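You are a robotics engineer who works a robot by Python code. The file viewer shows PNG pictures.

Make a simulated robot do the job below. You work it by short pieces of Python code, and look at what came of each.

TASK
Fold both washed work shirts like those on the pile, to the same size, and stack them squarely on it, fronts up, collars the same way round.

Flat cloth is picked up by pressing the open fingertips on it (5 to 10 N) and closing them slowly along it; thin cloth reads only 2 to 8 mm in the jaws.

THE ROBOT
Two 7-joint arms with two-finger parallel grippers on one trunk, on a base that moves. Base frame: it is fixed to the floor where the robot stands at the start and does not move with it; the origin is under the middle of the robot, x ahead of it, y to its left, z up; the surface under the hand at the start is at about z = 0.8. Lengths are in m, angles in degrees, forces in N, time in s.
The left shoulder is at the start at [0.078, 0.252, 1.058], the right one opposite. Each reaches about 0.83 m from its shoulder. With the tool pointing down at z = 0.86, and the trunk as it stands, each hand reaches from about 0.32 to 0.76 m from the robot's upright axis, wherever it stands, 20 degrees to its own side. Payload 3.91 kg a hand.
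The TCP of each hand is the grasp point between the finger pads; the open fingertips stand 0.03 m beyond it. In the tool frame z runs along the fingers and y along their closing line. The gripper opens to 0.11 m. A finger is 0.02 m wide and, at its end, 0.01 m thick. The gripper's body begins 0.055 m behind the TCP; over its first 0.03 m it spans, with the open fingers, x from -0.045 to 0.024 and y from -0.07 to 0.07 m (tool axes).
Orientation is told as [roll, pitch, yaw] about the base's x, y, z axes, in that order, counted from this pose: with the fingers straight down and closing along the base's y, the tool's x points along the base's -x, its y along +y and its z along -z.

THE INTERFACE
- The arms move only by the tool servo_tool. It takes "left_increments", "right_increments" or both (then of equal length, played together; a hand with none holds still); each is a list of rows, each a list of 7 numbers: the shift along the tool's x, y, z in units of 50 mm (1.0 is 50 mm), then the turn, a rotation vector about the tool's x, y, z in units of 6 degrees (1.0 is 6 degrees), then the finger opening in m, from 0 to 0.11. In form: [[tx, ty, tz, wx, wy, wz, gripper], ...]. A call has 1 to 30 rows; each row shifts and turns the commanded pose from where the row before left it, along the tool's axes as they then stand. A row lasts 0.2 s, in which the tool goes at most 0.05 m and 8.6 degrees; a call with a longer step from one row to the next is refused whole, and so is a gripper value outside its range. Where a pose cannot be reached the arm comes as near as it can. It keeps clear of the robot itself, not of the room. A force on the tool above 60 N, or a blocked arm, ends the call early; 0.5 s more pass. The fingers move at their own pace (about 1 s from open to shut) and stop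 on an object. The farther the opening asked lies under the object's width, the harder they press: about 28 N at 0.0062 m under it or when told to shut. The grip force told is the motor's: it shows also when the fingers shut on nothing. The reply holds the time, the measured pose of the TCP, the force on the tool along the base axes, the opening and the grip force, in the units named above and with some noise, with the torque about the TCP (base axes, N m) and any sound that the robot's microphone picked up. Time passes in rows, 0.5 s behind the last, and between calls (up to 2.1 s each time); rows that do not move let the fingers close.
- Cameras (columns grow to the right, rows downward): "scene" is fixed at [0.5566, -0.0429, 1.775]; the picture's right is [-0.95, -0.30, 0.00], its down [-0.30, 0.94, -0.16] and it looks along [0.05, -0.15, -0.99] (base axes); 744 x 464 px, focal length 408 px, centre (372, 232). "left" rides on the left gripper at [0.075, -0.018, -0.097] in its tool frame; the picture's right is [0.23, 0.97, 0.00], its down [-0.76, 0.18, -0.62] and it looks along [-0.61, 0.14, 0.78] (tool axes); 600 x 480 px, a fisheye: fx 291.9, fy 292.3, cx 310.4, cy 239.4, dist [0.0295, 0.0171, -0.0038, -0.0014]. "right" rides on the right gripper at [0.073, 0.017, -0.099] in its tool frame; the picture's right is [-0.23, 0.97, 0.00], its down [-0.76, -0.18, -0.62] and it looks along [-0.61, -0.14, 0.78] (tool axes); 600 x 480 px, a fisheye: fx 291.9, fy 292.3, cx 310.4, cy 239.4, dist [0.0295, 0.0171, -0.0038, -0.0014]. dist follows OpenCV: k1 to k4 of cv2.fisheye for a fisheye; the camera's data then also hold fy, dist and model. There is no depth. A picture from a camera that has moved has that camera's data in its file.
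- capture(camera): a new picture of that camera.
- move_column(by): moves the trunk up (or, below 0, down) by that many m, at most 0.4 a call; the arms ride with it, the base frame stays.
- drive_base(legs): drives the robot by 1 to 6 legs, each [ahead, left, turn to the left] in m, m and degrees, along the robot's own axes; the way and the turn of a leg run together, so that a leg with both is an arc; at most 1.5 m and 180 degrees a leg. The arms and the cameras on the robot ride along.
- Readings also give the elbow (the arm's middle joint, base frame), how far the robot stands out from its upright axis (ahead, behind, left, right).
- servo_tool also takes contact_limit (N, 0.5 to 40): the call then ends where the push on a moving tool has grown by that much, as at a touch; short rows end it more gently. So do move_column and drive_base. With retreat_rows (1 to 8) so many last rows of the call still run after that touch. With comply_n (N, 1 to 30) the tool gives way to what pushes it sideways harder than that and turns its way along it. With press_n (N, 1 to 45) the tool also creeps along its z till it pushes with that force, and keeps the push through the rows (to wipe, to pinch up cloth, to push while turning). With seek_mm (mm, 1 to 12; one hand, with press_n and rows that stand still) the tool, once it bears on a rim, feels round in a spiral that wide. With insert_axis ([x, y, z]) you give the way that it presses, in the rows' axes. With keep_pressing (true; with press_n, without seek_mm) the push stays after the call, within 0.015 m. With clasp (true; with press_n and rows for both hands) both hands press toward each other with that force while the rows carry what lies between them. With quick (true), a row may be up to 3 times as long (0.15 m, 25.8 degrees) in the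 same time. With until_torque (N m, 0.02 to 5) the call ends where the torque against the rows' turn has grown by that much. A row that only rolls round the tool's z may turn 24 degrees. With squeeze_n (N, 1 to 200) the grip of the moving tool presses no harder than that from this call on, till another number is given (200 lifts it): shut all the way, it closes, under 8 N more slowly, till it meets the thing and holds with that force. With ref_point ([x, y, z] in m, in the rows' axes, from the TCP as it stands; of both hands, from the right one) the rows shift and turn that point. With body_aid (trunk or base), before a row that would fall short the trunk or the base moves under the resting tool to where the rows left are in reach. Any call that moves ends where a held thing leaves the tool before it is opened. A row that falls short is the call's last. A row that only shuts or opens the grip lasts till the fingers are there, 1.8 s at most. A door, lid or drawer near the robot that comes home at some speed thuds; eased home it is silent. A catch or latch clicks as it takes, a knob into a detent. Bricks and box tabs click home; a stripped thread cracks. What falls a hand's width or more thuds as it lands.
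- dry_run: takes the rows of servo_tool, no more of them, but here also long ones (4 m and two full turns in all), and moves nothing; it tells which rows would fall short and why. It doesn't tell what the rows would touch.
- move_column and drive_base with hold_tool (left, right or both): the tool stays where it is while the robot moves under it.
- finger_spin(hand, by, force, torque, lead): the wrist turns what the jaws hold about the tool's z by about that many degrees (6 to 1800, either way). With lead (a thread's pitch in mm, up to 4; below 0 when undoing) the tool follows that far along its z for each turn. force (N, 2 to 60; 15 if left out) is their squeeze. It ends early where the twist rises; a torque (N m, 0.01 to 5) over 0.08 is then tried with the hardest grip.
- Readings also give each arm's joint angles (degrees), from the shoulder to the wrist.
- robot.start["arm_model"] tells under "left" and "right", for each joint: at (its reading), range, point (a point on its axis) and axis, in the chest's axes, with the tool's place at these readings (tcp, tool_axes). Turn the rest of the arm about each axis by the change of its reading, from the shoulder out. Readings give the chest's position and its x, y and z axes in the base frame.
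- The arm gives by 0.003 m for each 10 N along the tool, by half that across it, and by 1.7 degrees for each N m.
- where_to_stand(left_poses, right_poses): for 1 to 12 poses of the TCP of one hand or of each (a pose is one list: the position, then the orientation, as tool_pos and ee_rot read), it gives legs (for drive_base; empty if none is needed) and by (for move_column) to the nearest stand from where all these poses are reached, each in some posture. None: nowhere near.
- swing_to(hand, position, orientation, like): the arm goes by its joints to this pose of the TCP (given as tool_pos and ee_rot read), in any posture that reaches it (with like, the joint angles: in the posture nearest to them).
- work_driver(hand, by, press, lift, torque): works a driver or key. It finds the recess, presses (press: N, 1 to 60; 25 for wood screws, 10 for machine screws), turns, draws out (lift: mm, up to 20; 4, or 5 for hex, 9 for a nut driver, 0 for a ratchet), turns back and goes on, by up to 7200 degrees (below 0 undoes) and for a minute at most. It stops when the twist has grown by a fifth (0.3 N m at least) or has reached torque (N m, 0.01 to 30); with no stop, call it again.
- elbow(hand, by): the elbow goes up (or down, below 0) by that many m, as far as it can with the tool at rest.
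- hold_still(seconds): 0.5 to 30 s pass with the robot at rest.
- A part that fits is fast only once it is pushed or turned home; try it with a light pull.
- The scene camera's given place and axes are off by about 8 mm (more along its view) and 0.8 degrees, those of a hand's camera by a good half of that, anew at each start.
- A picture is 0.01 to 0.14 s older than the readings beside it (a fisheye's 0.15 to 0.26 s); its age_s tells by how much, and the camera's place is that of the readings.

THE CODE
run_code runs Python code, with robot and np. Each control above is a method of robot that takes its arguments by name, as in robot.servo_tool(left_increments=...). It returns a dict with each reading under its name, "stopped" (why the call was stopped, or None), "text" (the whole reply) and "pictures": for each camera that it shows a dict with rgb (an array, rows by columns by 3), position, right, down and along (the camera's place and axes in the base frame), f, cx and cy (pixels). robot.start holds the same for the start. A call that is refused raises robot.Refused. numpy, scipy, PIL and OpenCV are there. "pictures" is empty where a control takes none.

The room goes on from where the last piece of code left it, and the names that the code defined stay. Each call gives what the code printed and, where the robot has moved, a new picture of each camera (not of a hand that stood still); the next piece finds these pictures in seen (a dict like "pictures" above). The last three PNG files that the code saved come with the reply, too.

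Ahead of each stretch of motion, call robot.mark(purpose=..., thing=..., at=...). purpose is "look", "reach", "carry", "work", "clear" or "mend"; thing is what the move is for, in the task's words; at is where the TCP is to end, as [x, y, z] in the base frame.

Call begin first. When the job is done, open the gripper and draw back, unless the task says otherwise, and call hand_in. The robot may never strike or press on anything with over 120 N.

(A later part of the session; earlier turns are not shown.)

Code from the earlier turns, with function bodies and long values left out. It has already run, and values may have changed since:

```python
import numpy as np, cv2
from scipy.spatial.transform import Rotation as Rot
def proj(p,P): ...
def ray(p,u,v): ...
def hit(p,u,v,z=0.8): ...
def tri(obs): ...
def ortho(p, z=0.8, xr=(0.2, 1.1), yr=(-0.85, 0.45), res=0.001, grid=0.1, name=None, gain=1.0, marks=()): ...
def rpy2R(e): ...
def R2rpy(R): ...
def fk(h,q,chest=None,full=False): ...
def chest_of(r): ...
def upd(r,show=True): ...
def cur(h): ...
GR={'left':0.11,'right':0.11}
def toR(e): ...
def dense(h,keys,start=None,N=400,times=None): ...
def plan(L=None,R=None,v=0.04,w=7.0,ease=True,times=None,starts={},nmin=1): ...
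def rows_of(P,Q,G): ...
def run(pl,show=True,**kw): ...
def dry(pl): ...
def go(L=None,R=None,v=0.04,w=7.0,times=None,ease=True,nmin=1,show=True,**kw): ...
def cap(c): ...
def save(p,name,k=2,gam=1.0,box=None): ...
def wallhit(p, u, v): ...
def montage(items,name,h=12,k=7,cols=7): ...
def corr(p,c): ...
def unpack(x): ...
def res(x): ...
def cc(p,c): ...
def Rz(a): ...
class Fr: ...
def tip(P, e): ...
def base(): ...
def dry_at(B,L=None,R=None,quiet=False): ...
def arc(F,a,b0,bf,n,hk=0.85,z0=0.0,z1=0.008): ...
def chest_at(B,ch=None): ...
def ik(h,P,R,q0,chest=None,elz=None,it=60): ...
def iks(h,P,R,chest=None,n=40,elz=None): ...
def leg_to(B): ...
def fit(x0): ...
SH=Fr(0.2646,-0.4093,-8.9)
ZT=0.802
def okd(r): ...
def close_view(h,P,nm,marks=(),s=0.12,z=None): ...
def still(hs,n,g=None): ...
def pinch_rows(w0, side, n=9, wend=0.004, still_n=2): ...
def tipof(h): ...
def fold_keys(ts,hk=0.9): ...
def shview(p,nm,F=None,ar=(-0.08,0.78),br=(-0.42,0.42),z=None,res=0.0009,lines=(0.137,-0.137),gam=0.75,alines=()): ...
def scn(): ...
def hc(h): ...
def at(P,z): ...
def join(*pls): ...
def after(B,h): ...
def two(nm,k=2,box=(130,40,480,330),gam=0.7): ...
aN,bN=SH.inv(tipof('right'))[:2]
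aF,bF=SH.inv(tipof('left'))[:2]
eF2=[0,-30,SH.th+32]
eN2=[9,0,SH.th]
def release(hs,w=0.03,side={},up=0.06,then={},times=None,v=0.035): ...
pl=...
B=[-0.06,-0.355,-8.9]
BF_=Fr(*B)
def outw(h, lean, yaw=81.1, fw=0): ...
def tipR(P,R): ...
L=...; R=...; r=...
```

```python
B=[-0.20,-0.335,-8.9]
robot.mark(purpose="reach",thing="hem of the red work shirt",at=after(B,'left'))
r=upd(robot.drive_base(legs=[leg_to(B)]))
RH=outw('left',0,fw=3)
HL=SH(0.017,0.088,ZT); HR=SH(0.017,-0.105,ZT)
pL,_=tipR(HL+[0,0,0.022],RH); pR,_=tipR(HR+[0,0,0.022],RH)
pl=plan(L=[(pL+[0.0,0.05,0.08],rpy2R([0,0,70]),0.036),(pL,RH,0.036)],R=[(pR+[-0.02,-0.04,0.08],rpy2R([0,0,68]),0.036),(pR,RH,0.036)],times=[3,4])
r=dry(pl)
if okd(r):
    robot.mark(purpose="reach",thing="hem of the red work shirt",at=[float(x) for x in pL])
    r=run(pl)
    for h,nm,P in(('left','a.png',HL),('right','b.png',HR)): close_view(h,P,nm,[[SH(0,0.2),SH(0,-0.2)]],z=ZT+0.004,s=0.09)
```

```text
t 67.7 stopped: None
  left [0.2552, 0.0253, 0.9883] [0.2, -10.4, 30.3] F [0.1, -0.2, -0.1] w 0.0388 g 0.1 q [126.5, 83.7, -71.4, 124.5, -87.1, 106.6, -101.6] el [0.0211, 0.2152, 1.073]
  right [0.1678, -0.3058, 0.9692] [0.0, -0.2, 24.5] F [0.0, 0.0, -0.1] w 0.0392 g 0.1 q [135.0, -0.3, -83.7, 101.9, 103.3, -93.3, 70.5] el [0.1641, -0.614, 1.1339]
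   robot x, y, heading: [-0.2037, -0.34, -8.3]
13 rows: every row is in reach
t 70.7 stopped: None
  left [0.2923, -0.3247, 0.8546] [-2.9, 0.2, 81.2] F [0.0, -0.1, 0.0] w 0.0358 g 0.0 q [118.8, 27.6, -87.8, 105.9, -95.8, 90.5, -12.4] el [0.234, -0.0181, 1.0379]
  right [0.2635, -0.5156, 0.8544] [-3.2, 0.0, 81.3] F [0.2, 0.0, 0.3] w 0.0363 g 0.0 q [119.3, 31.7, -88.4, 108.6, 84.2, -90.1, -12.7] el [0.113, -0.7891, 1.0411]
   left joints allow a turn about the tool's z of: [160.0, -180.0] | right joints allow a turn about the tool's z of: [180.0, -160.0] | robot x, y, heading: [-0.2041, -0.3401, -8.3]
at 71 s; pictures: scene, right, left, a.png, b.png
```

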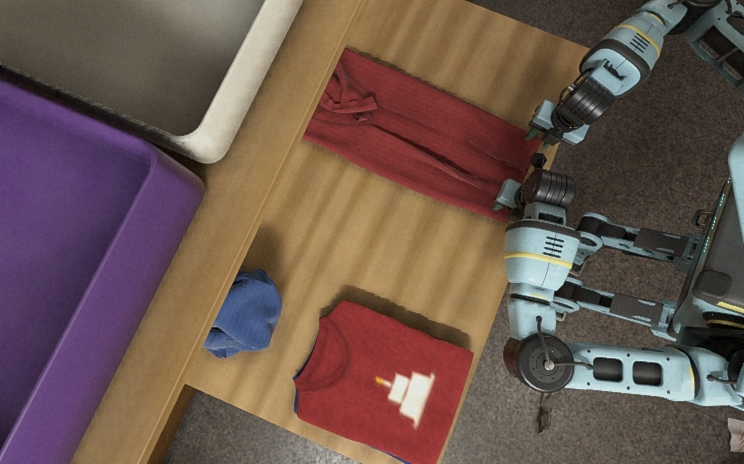

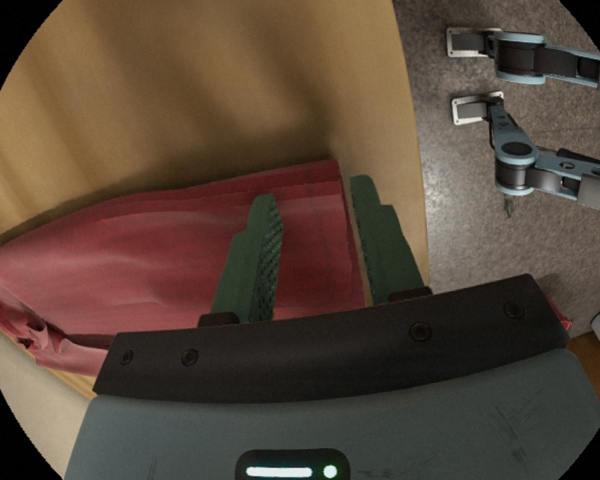

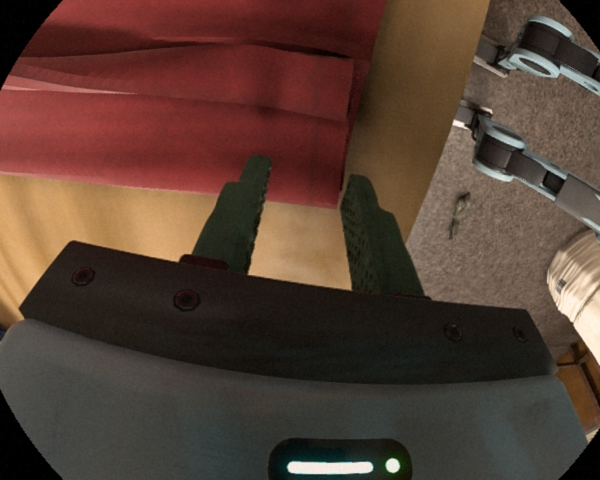

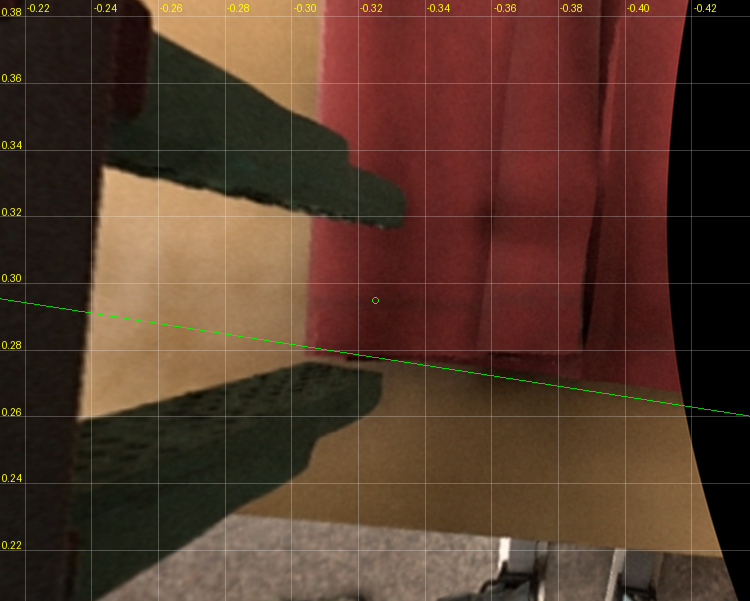

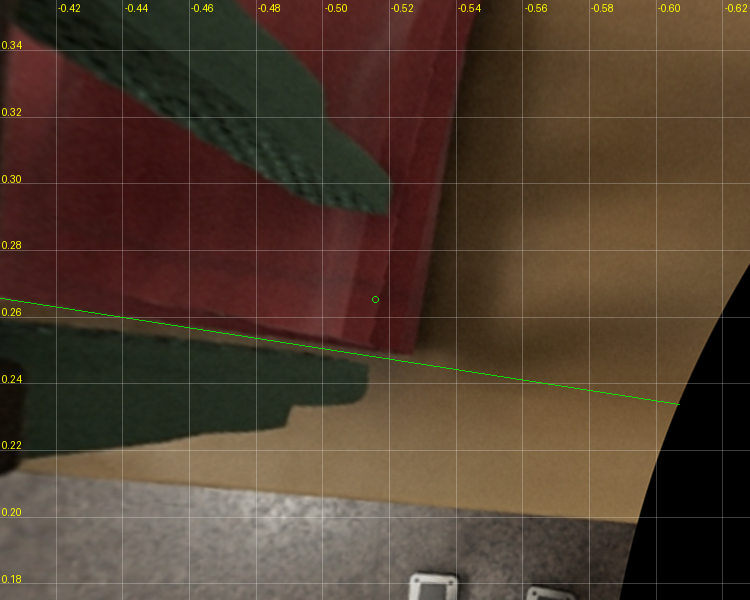

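```python
HL=SH(0.019,0.087,ZT); HR=SH(0.0215,-0.098,ZT)
pL,_=tipR(HL+[0,0,0.005],RH); pR,_=tipR(HR+[0,0,0.005],RH)
robot.mark(purpose="reach",thing="hem of the red work shirt",at=[float(x) for x in pL])
r=go(L=[(pL,RH)],R=[(pR,RH)],v=0.01,ease=False,contact_limit=5,show=False)
def press(hs,n=7,tries=3):
    for i in range(tries):
        r=upd(robot.servo_tool(**still(hs,4),press_n=n),show=False)
        if all(r[h+'_ft_force'][2]>0.55*n for h in hs): break
    upd(r); return r
r=press(('left','right'))
robot.mark(purpose="work",thing="hem of the red work shirt",at=[float(x) for x in pL])
r=upd(robot.servo_tool(left_increments=pinch_rows(0.036,-1,n=7,wend=0.006),right_increments=pinch_rows(0.036,-1,n=7,wend=0.006),press_n=7)); GR.update(left=0,right=0)
two('a.png')
```

```text
t 73.1 stopped: None
  left [0.2947, -0.3256, 0.834] [-3.3, 0.1, 81.1] F [0.5, 0.5, 5.5] w 0.0357 g 0.1 q [116.9, 27.2, -89.1, 105.1, -98.4, 88.9, -12.8] el [0.234, -0.019, 1.0279]
  right [0.2688, -0.5091, 0.835] [-3.2, 0.0, 80.9] F [-0.2, -0.2, 6.0] w 0.0363 g 0.8 q [117.3, 30.2, -89.4, 106.5, 82.1, -88.7, -12.7] el [0.117, -0.782, 1.03]
   left joints allow a turn about the tool's z of: [160.0, -190.0] | right joints allow a turn about the tool's z of: [190.0, -160.0] | robot x, y, heading: [-0.2041, -0.3401, -8.3]
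t 75.4 stopped: None
  left [0.3087, -0.3285, 0.8325] [-3.2, -0.1, 80.8] F [-1.6, 1.0, 7.9] w 0.002 g 28.2 q [116.8, 26.1, -89.0, 101.5, -98.3, 88.8, -15.7] el [0.2351, -0.0258, 1.0271]
  right [0.2826, -0.5106, 0.835] [-3.1, 0.1, 81.1] F [-2.2, 0.3, 7.8] w 0.007 g 13.5 q [117.2, 29.2, -89.1, 103.1, 82.2, -88.7, -15.3] el [0.1199, -0.7768, 1.0299]
   left joints allow a turn about the tool's z of: [150.0, -190.0] | right joints allow a turn about the tool's z of: [190.0, -150.0] | robot x, y, heading: [-0.2041, -0.34, -8.3]
at 75 s; pictures: scene, right, left, a.png
```

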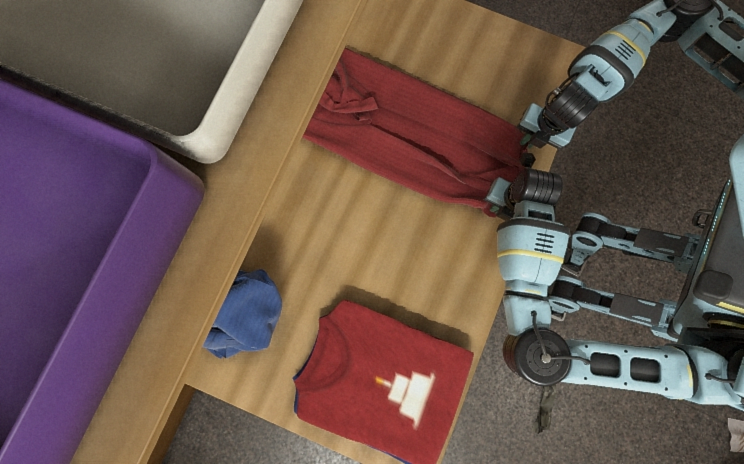

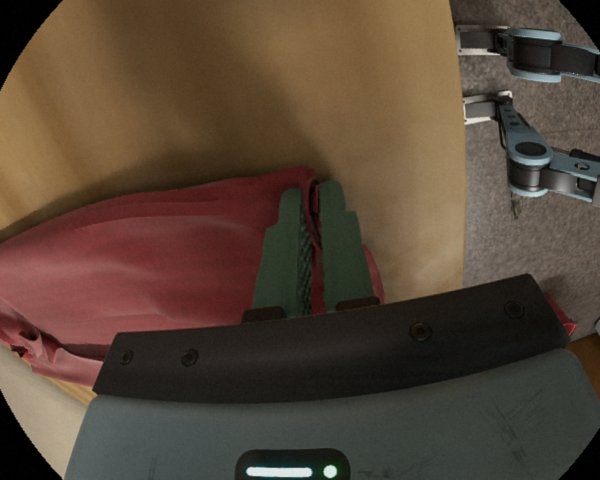

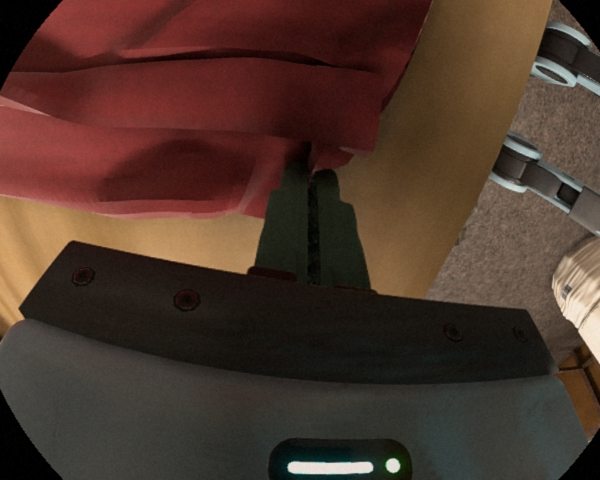

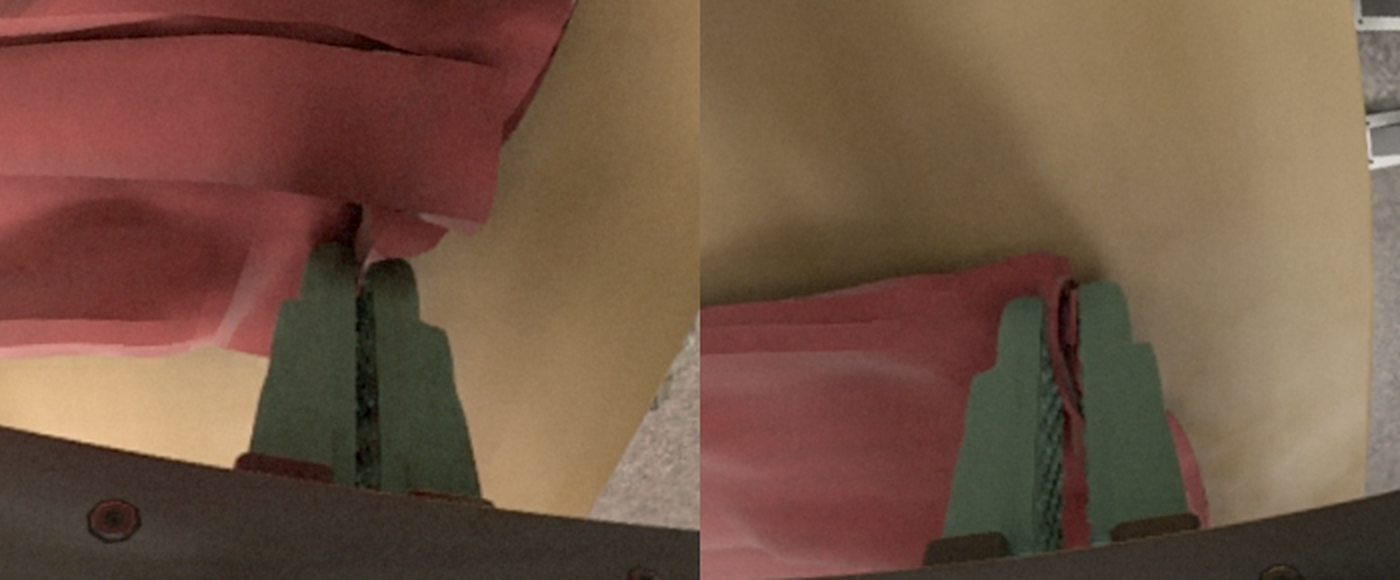

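```python
save(cap('left'),'a.png',6,0.55,box=(200,90,420,260)); save(cap('scene'),'b.png',6,0.6,box=(430,110,580,240))
```

```text
at 75 s; pictures: a.png, b.png
```

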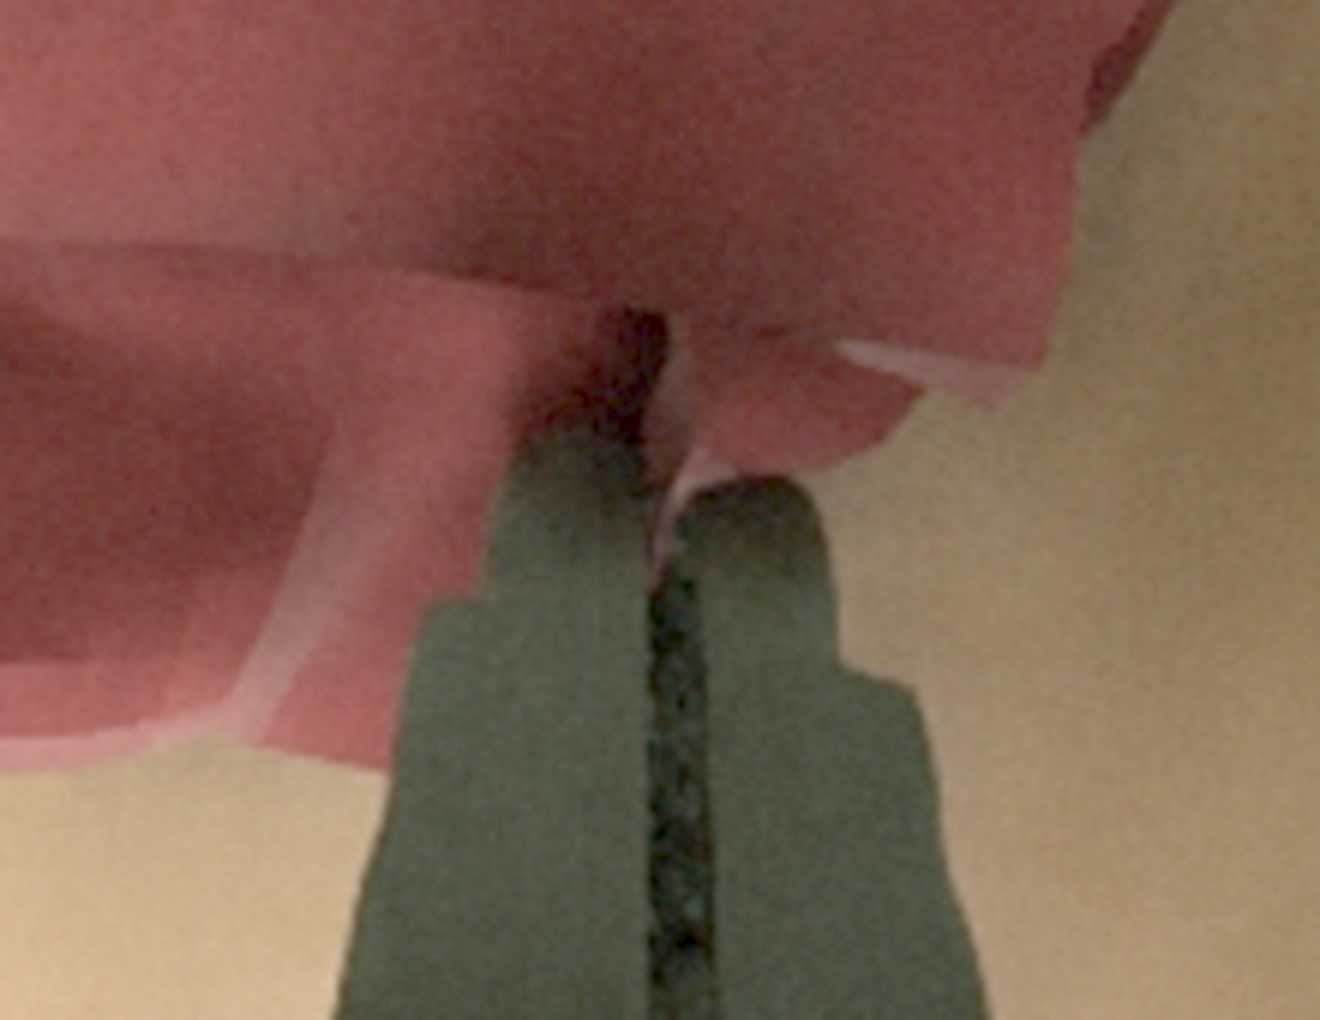

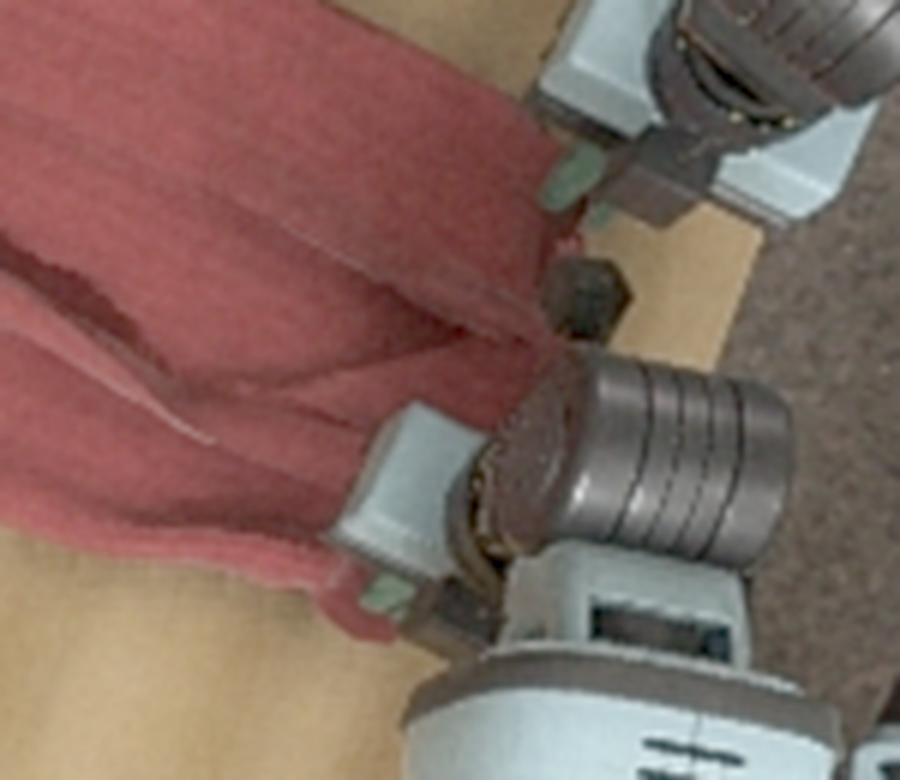

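```python
u=SH.R[:,0]; t0=tipof('left'); R81=rpy2R([0,0,81.1])
robot.mark(purpose="mend",thing="left hem corner of the red work shirt",at=[float(x) for x in tipR(SH(0.02,0.087,ZT+0.015),R81)[0]])
a=plan(L=[tipR(at(t0-0.012*u,0.004),RH),tipR(at(t0-0.032*u,0.004),R81)],v=0.012,ease=False)
s=tipR(at(t0-0.032*u,0.004),R81)
b=plan(L=[tipR(at(t0-0.032*u,0.006),R81)+(0.014,),tipR(at(t0-0.028*u,0.02),R81)+(0.02,),tipR(SH(0.02,0.087,ZT+0.02),R81)+(0.04,)],v=0.012,ease=False,starts={'left':s},times=[1,2,3],nmin=5)
r=run(join(a,b))
close_view('left',HL,'a.png',[[SH(0,0.2),SH(0,-0.2)]],z=ZT+0.004,s=0.09)
```

```text
t 77.5 stopped: None
  left [0.2991, -0.3259, 0.8484] [0.2, 0.0, 81.4] F [0.1, 0.0, -0.2] w 0.0403 g 0.0 q [117.5, 26.3, -87.1, 101.6, -94.0, 91.6, -15.3] el [0.2349, -0.025, 1.0322]
  right [0.283, -0.5107, 0.835] [-3.1, 0.1, 81.1] F [-2.2, 0.2, 7.8] w 0.007 g 13.8 q [117.3, 29.2, -89.1, 103.1, 82.2, -88.8, -15.3] el [0.1199, -0.7768, 1.0299]
   left joints allow a turn about the tool's z of: [150.0, -190.0] | robot x, y, heading: [-0.2041, -0.3401, -8.3]
at 77 s; pictures: scene, left, a.png
```

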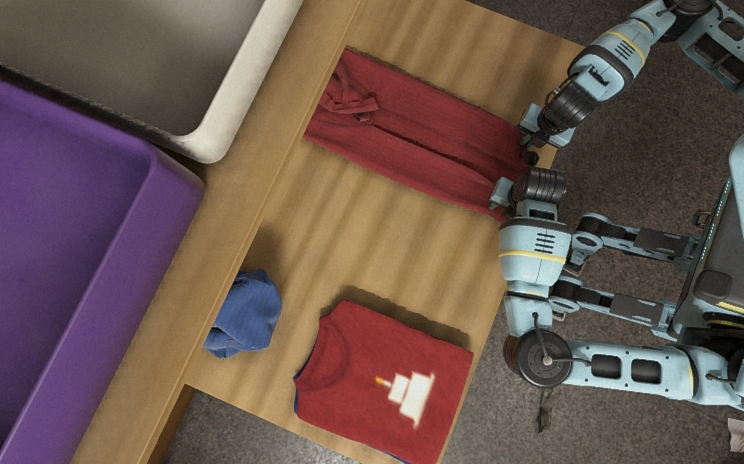

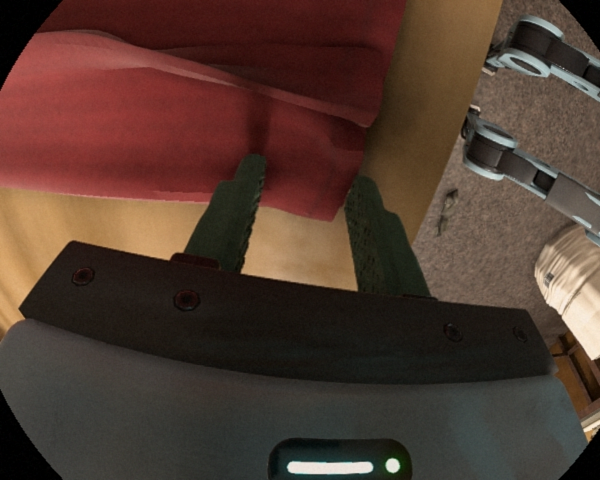

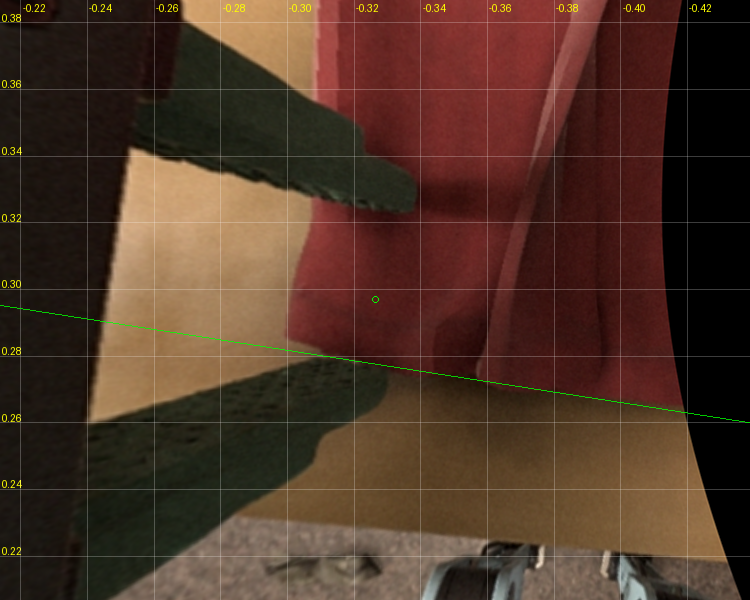

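```python
pL,_=tipR(SH(0.0235,0.087,ZT+0.005),R81)
robot.mark(purpose="mend",thing="left hem corner of the red work shirt",at=[float(x) for x in pL])
r=go(L=[(pL,R81)],v=0.01,ease=False,contact_limit=5,show=False)
r=press(('left',))
r=upd(robot.servo_tool(left_increments=pinch_rows(0.04,-1,n=7,wend=0.007),press_n=7)); GR.update(left=0)
two('a.png')
```

```text
t 80.1 stopped: None
  left [0.3014, -0.3275, 0.8329] [-0.3, -0.1, 80.9] F [-0.1, -0.3, 6.6] w 0.0403 g 0.2 q [116.2, 26.0, -88.0, 101.0, -96.0, 90.3, -16.0] el [0.2349, -0.0258, 1.024]
  right [0.2829, -0.5107, 0.835] [-3.1, 0.1, 81.1] F [-1.8, 0.2, 8.0] w 0.007 g 13.4 q [117.3, 29.2, -89.1, 103.1, 82.1, -88.7, -15.3] el [0.1199, -0.7768, 1.0299]
   left joints allow a turn about the tool's z of: [150.0, -190.0] | robot x, y, heading: [-0.2041, -0.3401, -8.3]
t 82.4 stopped: None
  left [0.3175, -0.3297, 0.8324] [0.0, 0.2, 81.1] F [-1.6, -0.3, 5.9] w 0.0024 g 28.2 q [116.1, 25.1, -87.7, 97.0, -95.7, 90.1, -18.9] el [0.2361, -0.032, 1.023]
  right [0.2829, -0.5107, 0.835] [-3.1, 0.1, 81.1] F [-1.6, 0.6, 8.0] w 0.007 g 13.3 q [117.3, 29.2, -89.1, 103.1, 82.1, -88.7, -15.3] el [0.1199, -0.7768, 1.0299]
   left joints allow a turn about the tool's z of: [150.0, -190.0] | robot x, y, heading: [-0.2041, -0.3401, -8.3]
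at 82 s; pictures: scene, left, a.png
```

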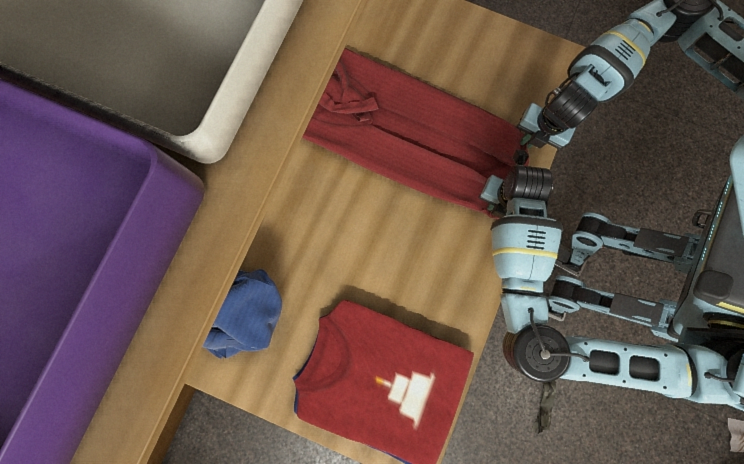

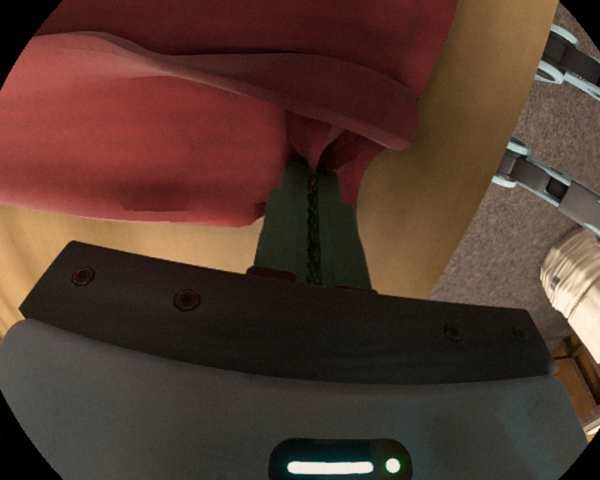

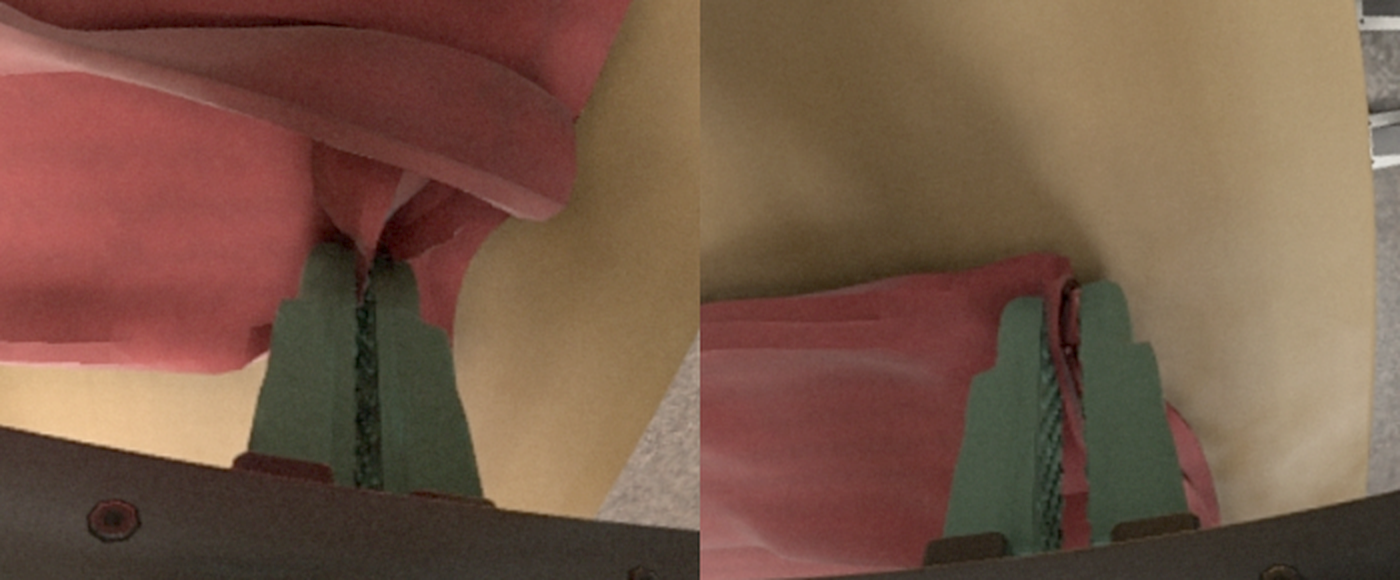

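```python
aL,bL=SH.inv(tipof('left'))[:2]; aR,bR=SH.inv(tipof('right'))[:2]; print(aL,bL,aR,bR)
def hemk(a,h,dl=0,lean=0): return tipR(SH(a+0.003,bL+dl,ZT+h),outw('left',lean)),tipR(SH(a,bR,ZT+h),outw('right',lean))
K=[hemk(0.033,0.02),hemk(0.02,0.07,0.004),hemk(-0.02,0.11,0.008)]
pl=plan([k[0] for k in K],[k[1] for k in K],v=0.025); r=dry(pl)
if okd(r):
    robot.mark(purpose="work",thing="hem of the red work shirt",at=[float(x) for x in K[-1][0][0]])
    r=run(pl); two('a.png',box=(60,0,540,330),k=1.5)
```

```text
0.03994813014976301 0.08672106520802852 0.03538966310388913 -0.09740021355098917
7 rows: every row is in reach
t 84.1 stopped: None
  left [0.2636, -0.3139, 0.9388] [-0.2, -0.3, 81.1] F [0.3, -0.3, -0.2] w 0.0024 g 28.2 q [124.4, 28.5, -80.5, 109.6, -85.0, 99.5, -9.0] el [0.232, -0.0121, 1.0771]
  right [0.2304, -0.5036, 0.9381] [0.2, 0.0, 81.0] F [0.3, -0.1, -0.2] w 0.0067 g 12.3 q [125.0, 30.9, -81.3, 111.6, 96.2, -98.6, -7.8] el [0.1149, -0.7851, 1.0801]
   left joints allow a turn about the tool's z of: [160.0, -180.0] | right joints allow a turn about the tool's z of: [180.0, -160.0] | robot x, y, heading: [-0.2041, -0.3401, -8.3]
at 85 s; pictures: scene, right, left, a.png
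```

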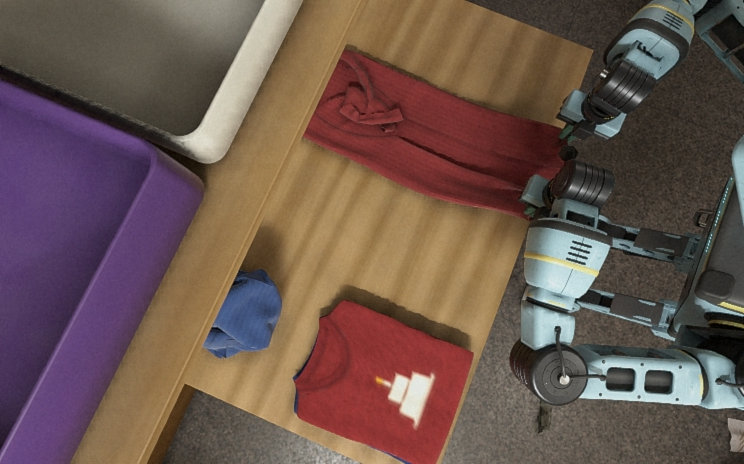

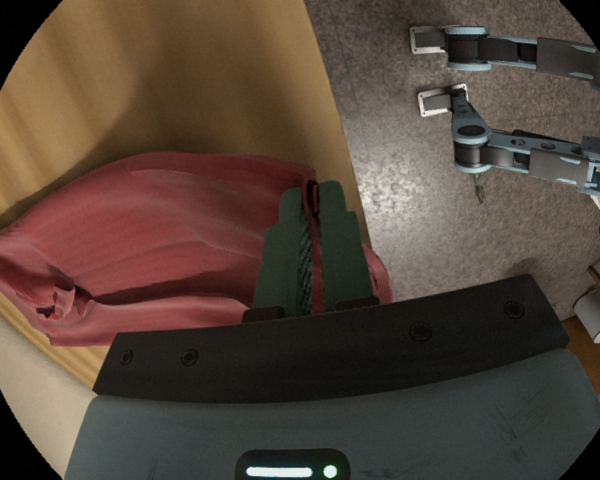

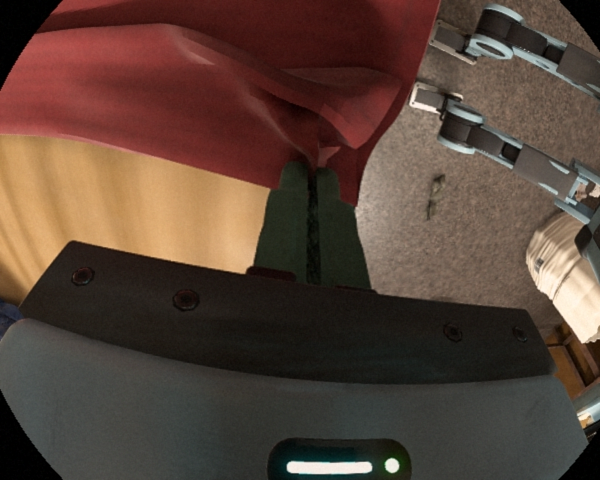

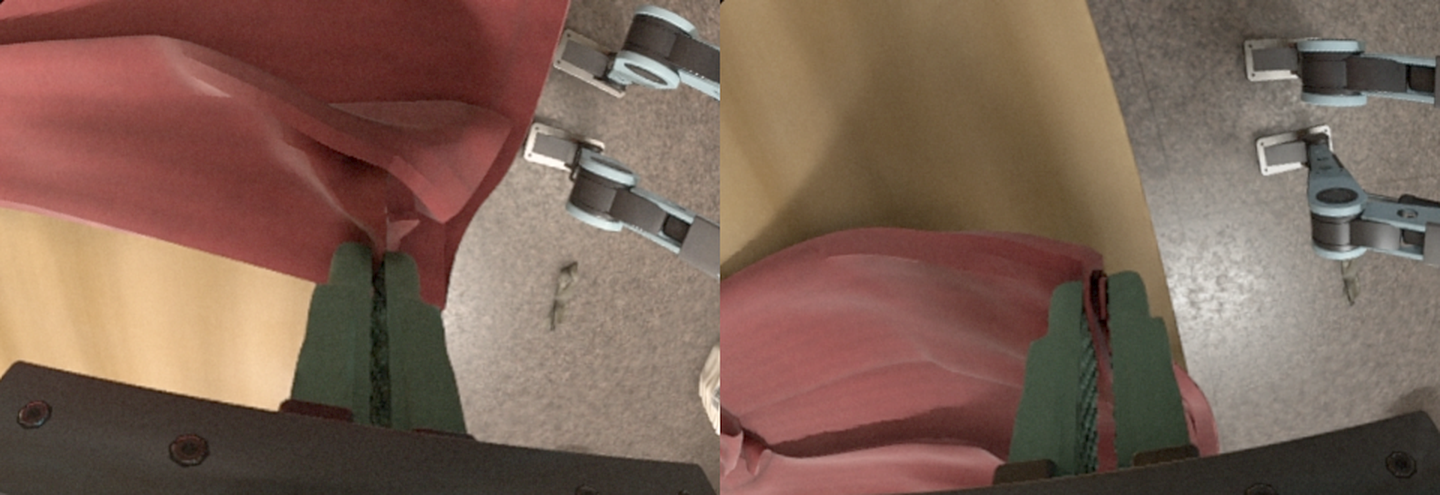

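```python
K=[hemk(-0.09,0.17,0.012),hemk(-0.145,0.2,0.014)]
pl=plan([k[0] for k in K],[k[1] for k in K],v=0.03); r=dry(pl)
if okd(r):
    robot.mark(purpose="work",thing="hem of the red work shirt",at=[float(x) for x in K[-1][0][0]])
    r=run(pl); shview(scn(),'a.png',lines=(0.141,-0.132),ar=(-0.2,0.6),br=(-0.3,0.3))
```

```text
7 rows: every row is in reach
t 87.0 stopped: None
  left [0.1395, -0.2875, 1.0319] [0.0, 0.1, 81.1] F [0.3, -0.2, -0.1] w 0.0024 g 28.0 q [139.2, 30.9, -73.5, 127.4, -62.9, 100.2, 10.4] el [0.213, 0.005, 1.1539]
  right [0.1062, -0.4828, 1.0324] [0.0, 0.0, 81.0] F [0.2, 0.0, -0.4] w 0.0067 g 12.3 q [140.7, 31.2, -74.6, 128.2, 118.0, -99.0, 12.1] el [0.0971, -0.7849, 1.1609]
   left joints allow a turn about the tool's z of: [190.0, -170.0] | right joints allow a turn about the tool's z of: [170.0, -190.0] | robot x, y, heading: [-0.204, -0.3401, -8.3]
at 88 s; pictures: scene, right, left, a.png
```

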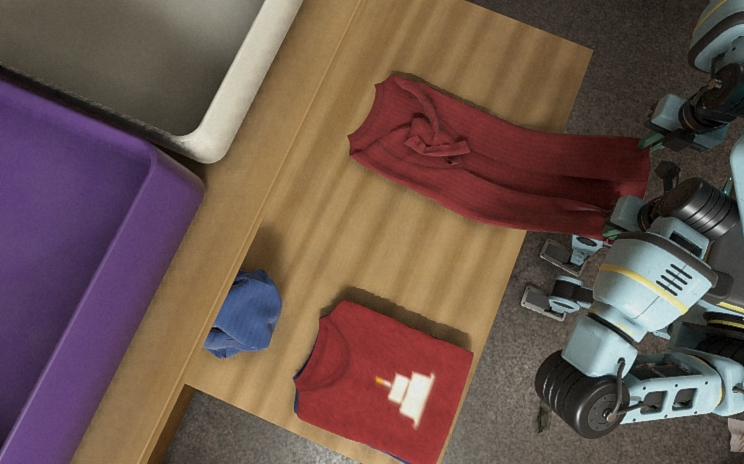

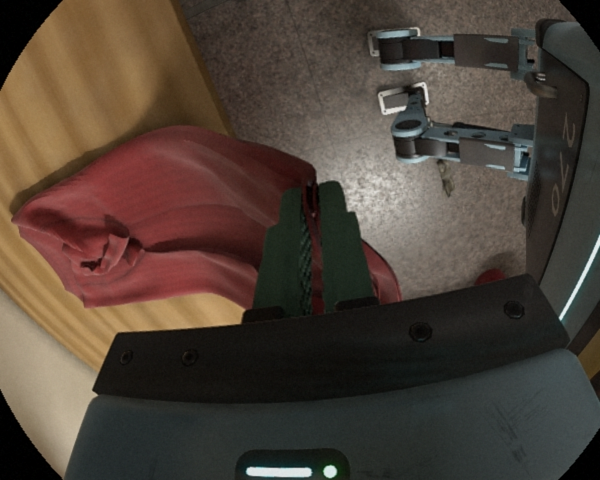

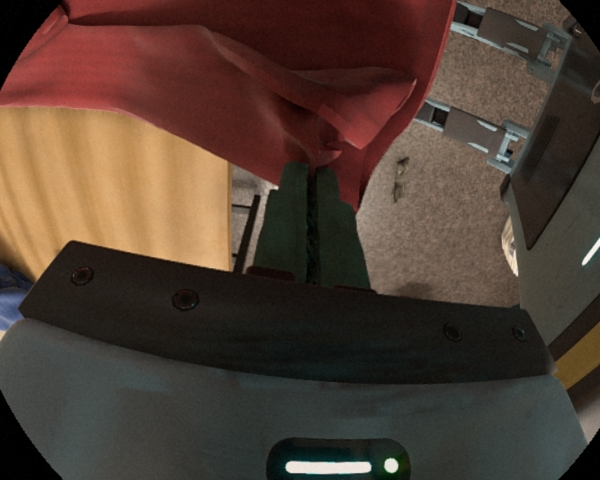

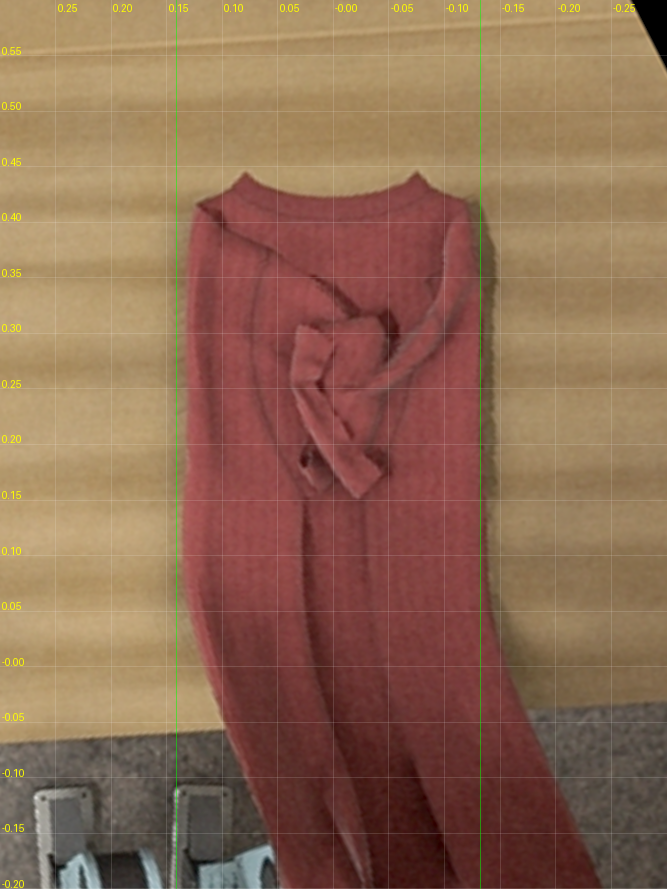

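```python
b=base(); B=[*Fr(b[0],b[1],SH.th)(0.195,0)[:2],b[2]]
robot.mark(purpose="work",thing="hem of the red work shirt",at=after(B,'left'))
r=upd(robot.drive_base(legs=[leg_to(B)]))
print(SH.inv(tipof('left')),SH.inv(tipof('right')))
K=[hemk(0.14,0.235,0.016),hemk(0.23,0.225,0.018),hemk(0.31,0.15,0.018),hemk(0.36,0.07,0.018),hemk(0.375,0.03,0.018)]
pl=plan([k[0] for k in K],[k[1] for k in K],v=0.032); r=dry(pl)
if okd(r):
    robot.mark(purpose="work",thing="hem of the red work shirt",at=[float(x) for x in K[-1][0][0]])
    r=run(pl); shview(scn(),'a.png',lines=(0.141,-0.132),ar=(-0.05,0.55),br=(-0.3,0.3),alines=(0.088,0.445),z=ZT+0.008); two('b.png',box=(60,0,540,330),k=1.5)
```

```text
t 90.1 stopped: None
  left [0.3335, -0.3196, 1.0317] [0.1, 0.0, 80.8] F [0.4, -0.3, -0.1] w 0.0024 g 27.9 q [139.2, 30.9, -73.6, 127.4, -62.9, 100.2, 10.3] el [0.4079, -0.028, 1.1541]
  right [0.2996, -0.5148, 1.0318] [0.2, 0.0, 80.8] F [-0.1, 0.4, -0.3] w 0.0069 g 13.0 q [140.6, 31.2, -74.6, 128.1, 118.0, -99.0, 12.0] el [0.288, -0.817, 1.16]
   robot x, y, heading: [-0.0099, -0.366, -8.6]
[0.05414055 0.09927982 1.00170005] [ 0.05079582 -0.09881435  1.00180018]
15 rows: every row is in reach
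t 94.6 stopped: None
  left [0.6532, -0.3642, 0.8631] [-0.1, 0.2, 81.3] F [0.2, -0.3, 0.1] w 0.0024 g 28.2 q [123.3, 11.8, -92.9, 55.0, -87.7, 88.1, -47.0] el [0.4389, -0.142, 1.0611]
  right [0.6195, -0.5632, 0.863] [-0.2, 0.0, 81.0] F [0.0, 0.2, 0.2] w 0.0069 g 12.6 q [123.8, 12.2, -93.7, 56.7, 92.8, -87.6, -45.0] el [0.353, -0.7189, 1.0631]
   left joints allow a turn about the tool's z of: [120.0, -220.0] | right joints allow a turn about the tool's z of: [220.0, -120.0] | robot x, y, heading: [-0.0094, -0.366, -8.6]
at 96 s; pictures: scene, right, left, a.png, b.png
```

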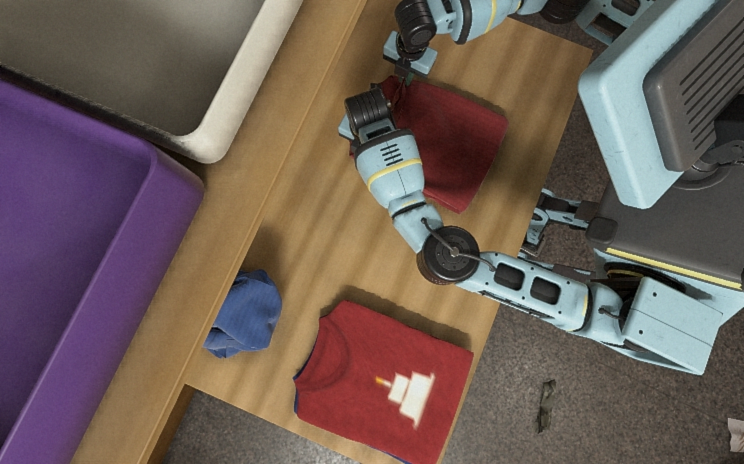

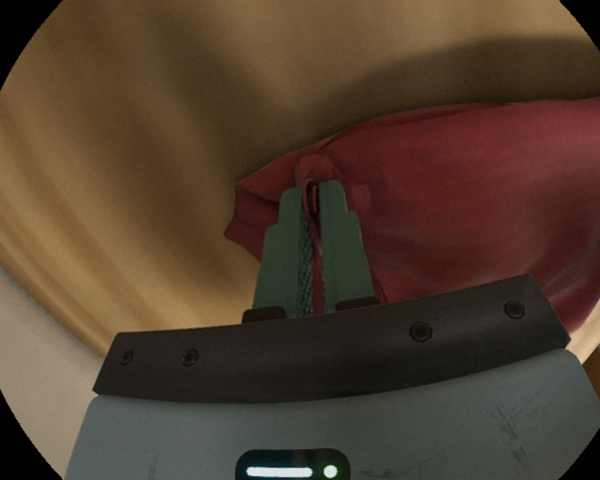

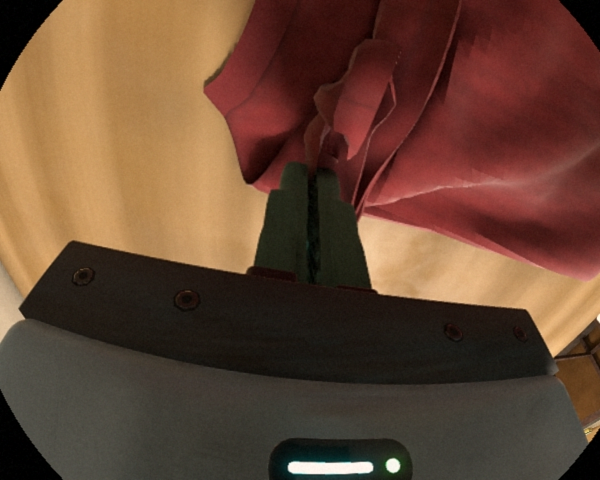

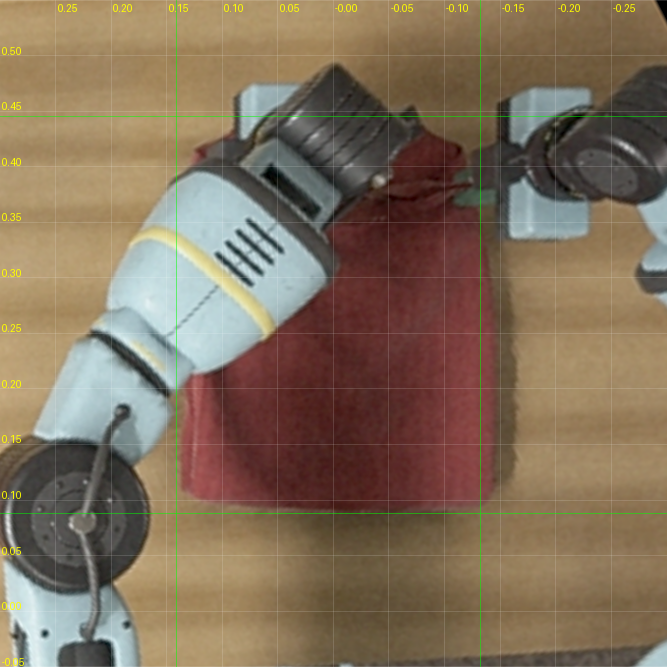

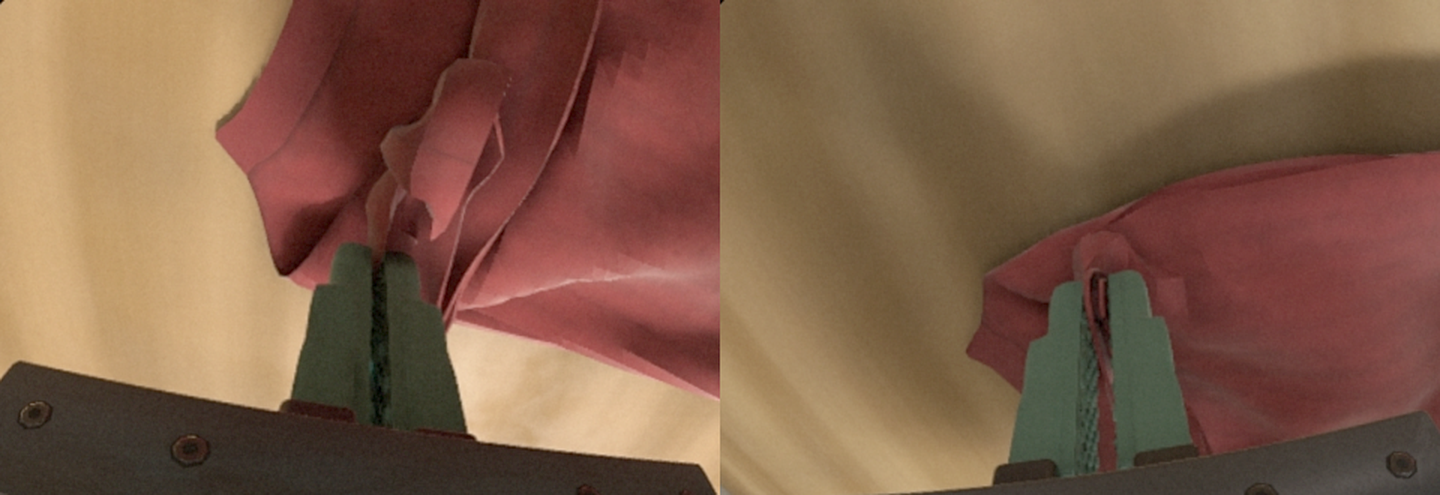

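```python
K=hemk(0.382,0.018,0.018)
robot.mark(purpose="work",thing="hem of the red work shirt",at=[float(x) for x in K[0][0]])
r=go(L=[K[0]],R=[K[1]],v=0.012,ease=False,show=False)
RH=outw('left',0,fw=2)
HL=SH(0.115,0.103,ZT); HR=SH(0.112,-0.103,ZT)
pL,_=tipR(HL+[0,0,0.04],RH); pR,_=tipR(HR+[0,0,0.04],RH)
pl=release(('left','right'),0.03,{'left':-1,'right':-1},up=0.05,then={'left':[(SH(0.25,0.11,ZT+0.13),RH,0.046),(pL,RH,0.046)],'right':[(SH(0.25,-0.11,ZT+0.13),RH,0.046),(pR,RH,0.046)]},times=[1,3.5,6.5])
r=dry(pl)
if okd(r):
    robot.mark(purpose="reach",thing="folded red work shirt",at=[float(x) for x in pL])
    r=run(pl); shview(scn(),'c.png',lines=(0.141,-0.132),ar=(-0.05,0.55),br=(-0.3,0.3),alines=(0.088,0.445),z=ZT+0.008)
    for h,nm,P in(('left','a.png',HL),('right','b.png',HR)): close_view(h,P,nm,[[SH(0.092,0.2),SH(0.092,-0.2)]],z=ZT+0.008,s=0.09)
```

```text
15 rows: every row is in reach
t 101.6 stopped: None
  left [0.3922, -0.3265, 0.8713] [-2.2, 0.0, 81.2] F [0.2, -0.2, 0.0] w 0.0461 g 0.0 q [124.6, 33.2, -92.6, 126.6, -91.4, 87.9, 3.2] el [0.4189, -0.019, 1.073]
  right [0.3578, -0.5295, 0.8726] [-1.9, 0.0, 81.2] F [0.2, -0.2, 0.2] w 0.0456 g 0.0 q [126.0, 34.0, -93.8, 127.7, 89.5, -86.9, 4.0] el [0.2959, -0.832, 1.0788]
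   left joints allow a turn about the tool's z of: [170.0, -170.0] | right joints allow a turn about the tool's z of: [170.0, -170.0] | robot x, y, heading: [-0.0095, -0.366, -8.6]
at 102 s; pictures: scene, right, left, c.png, a.png, b.png
```

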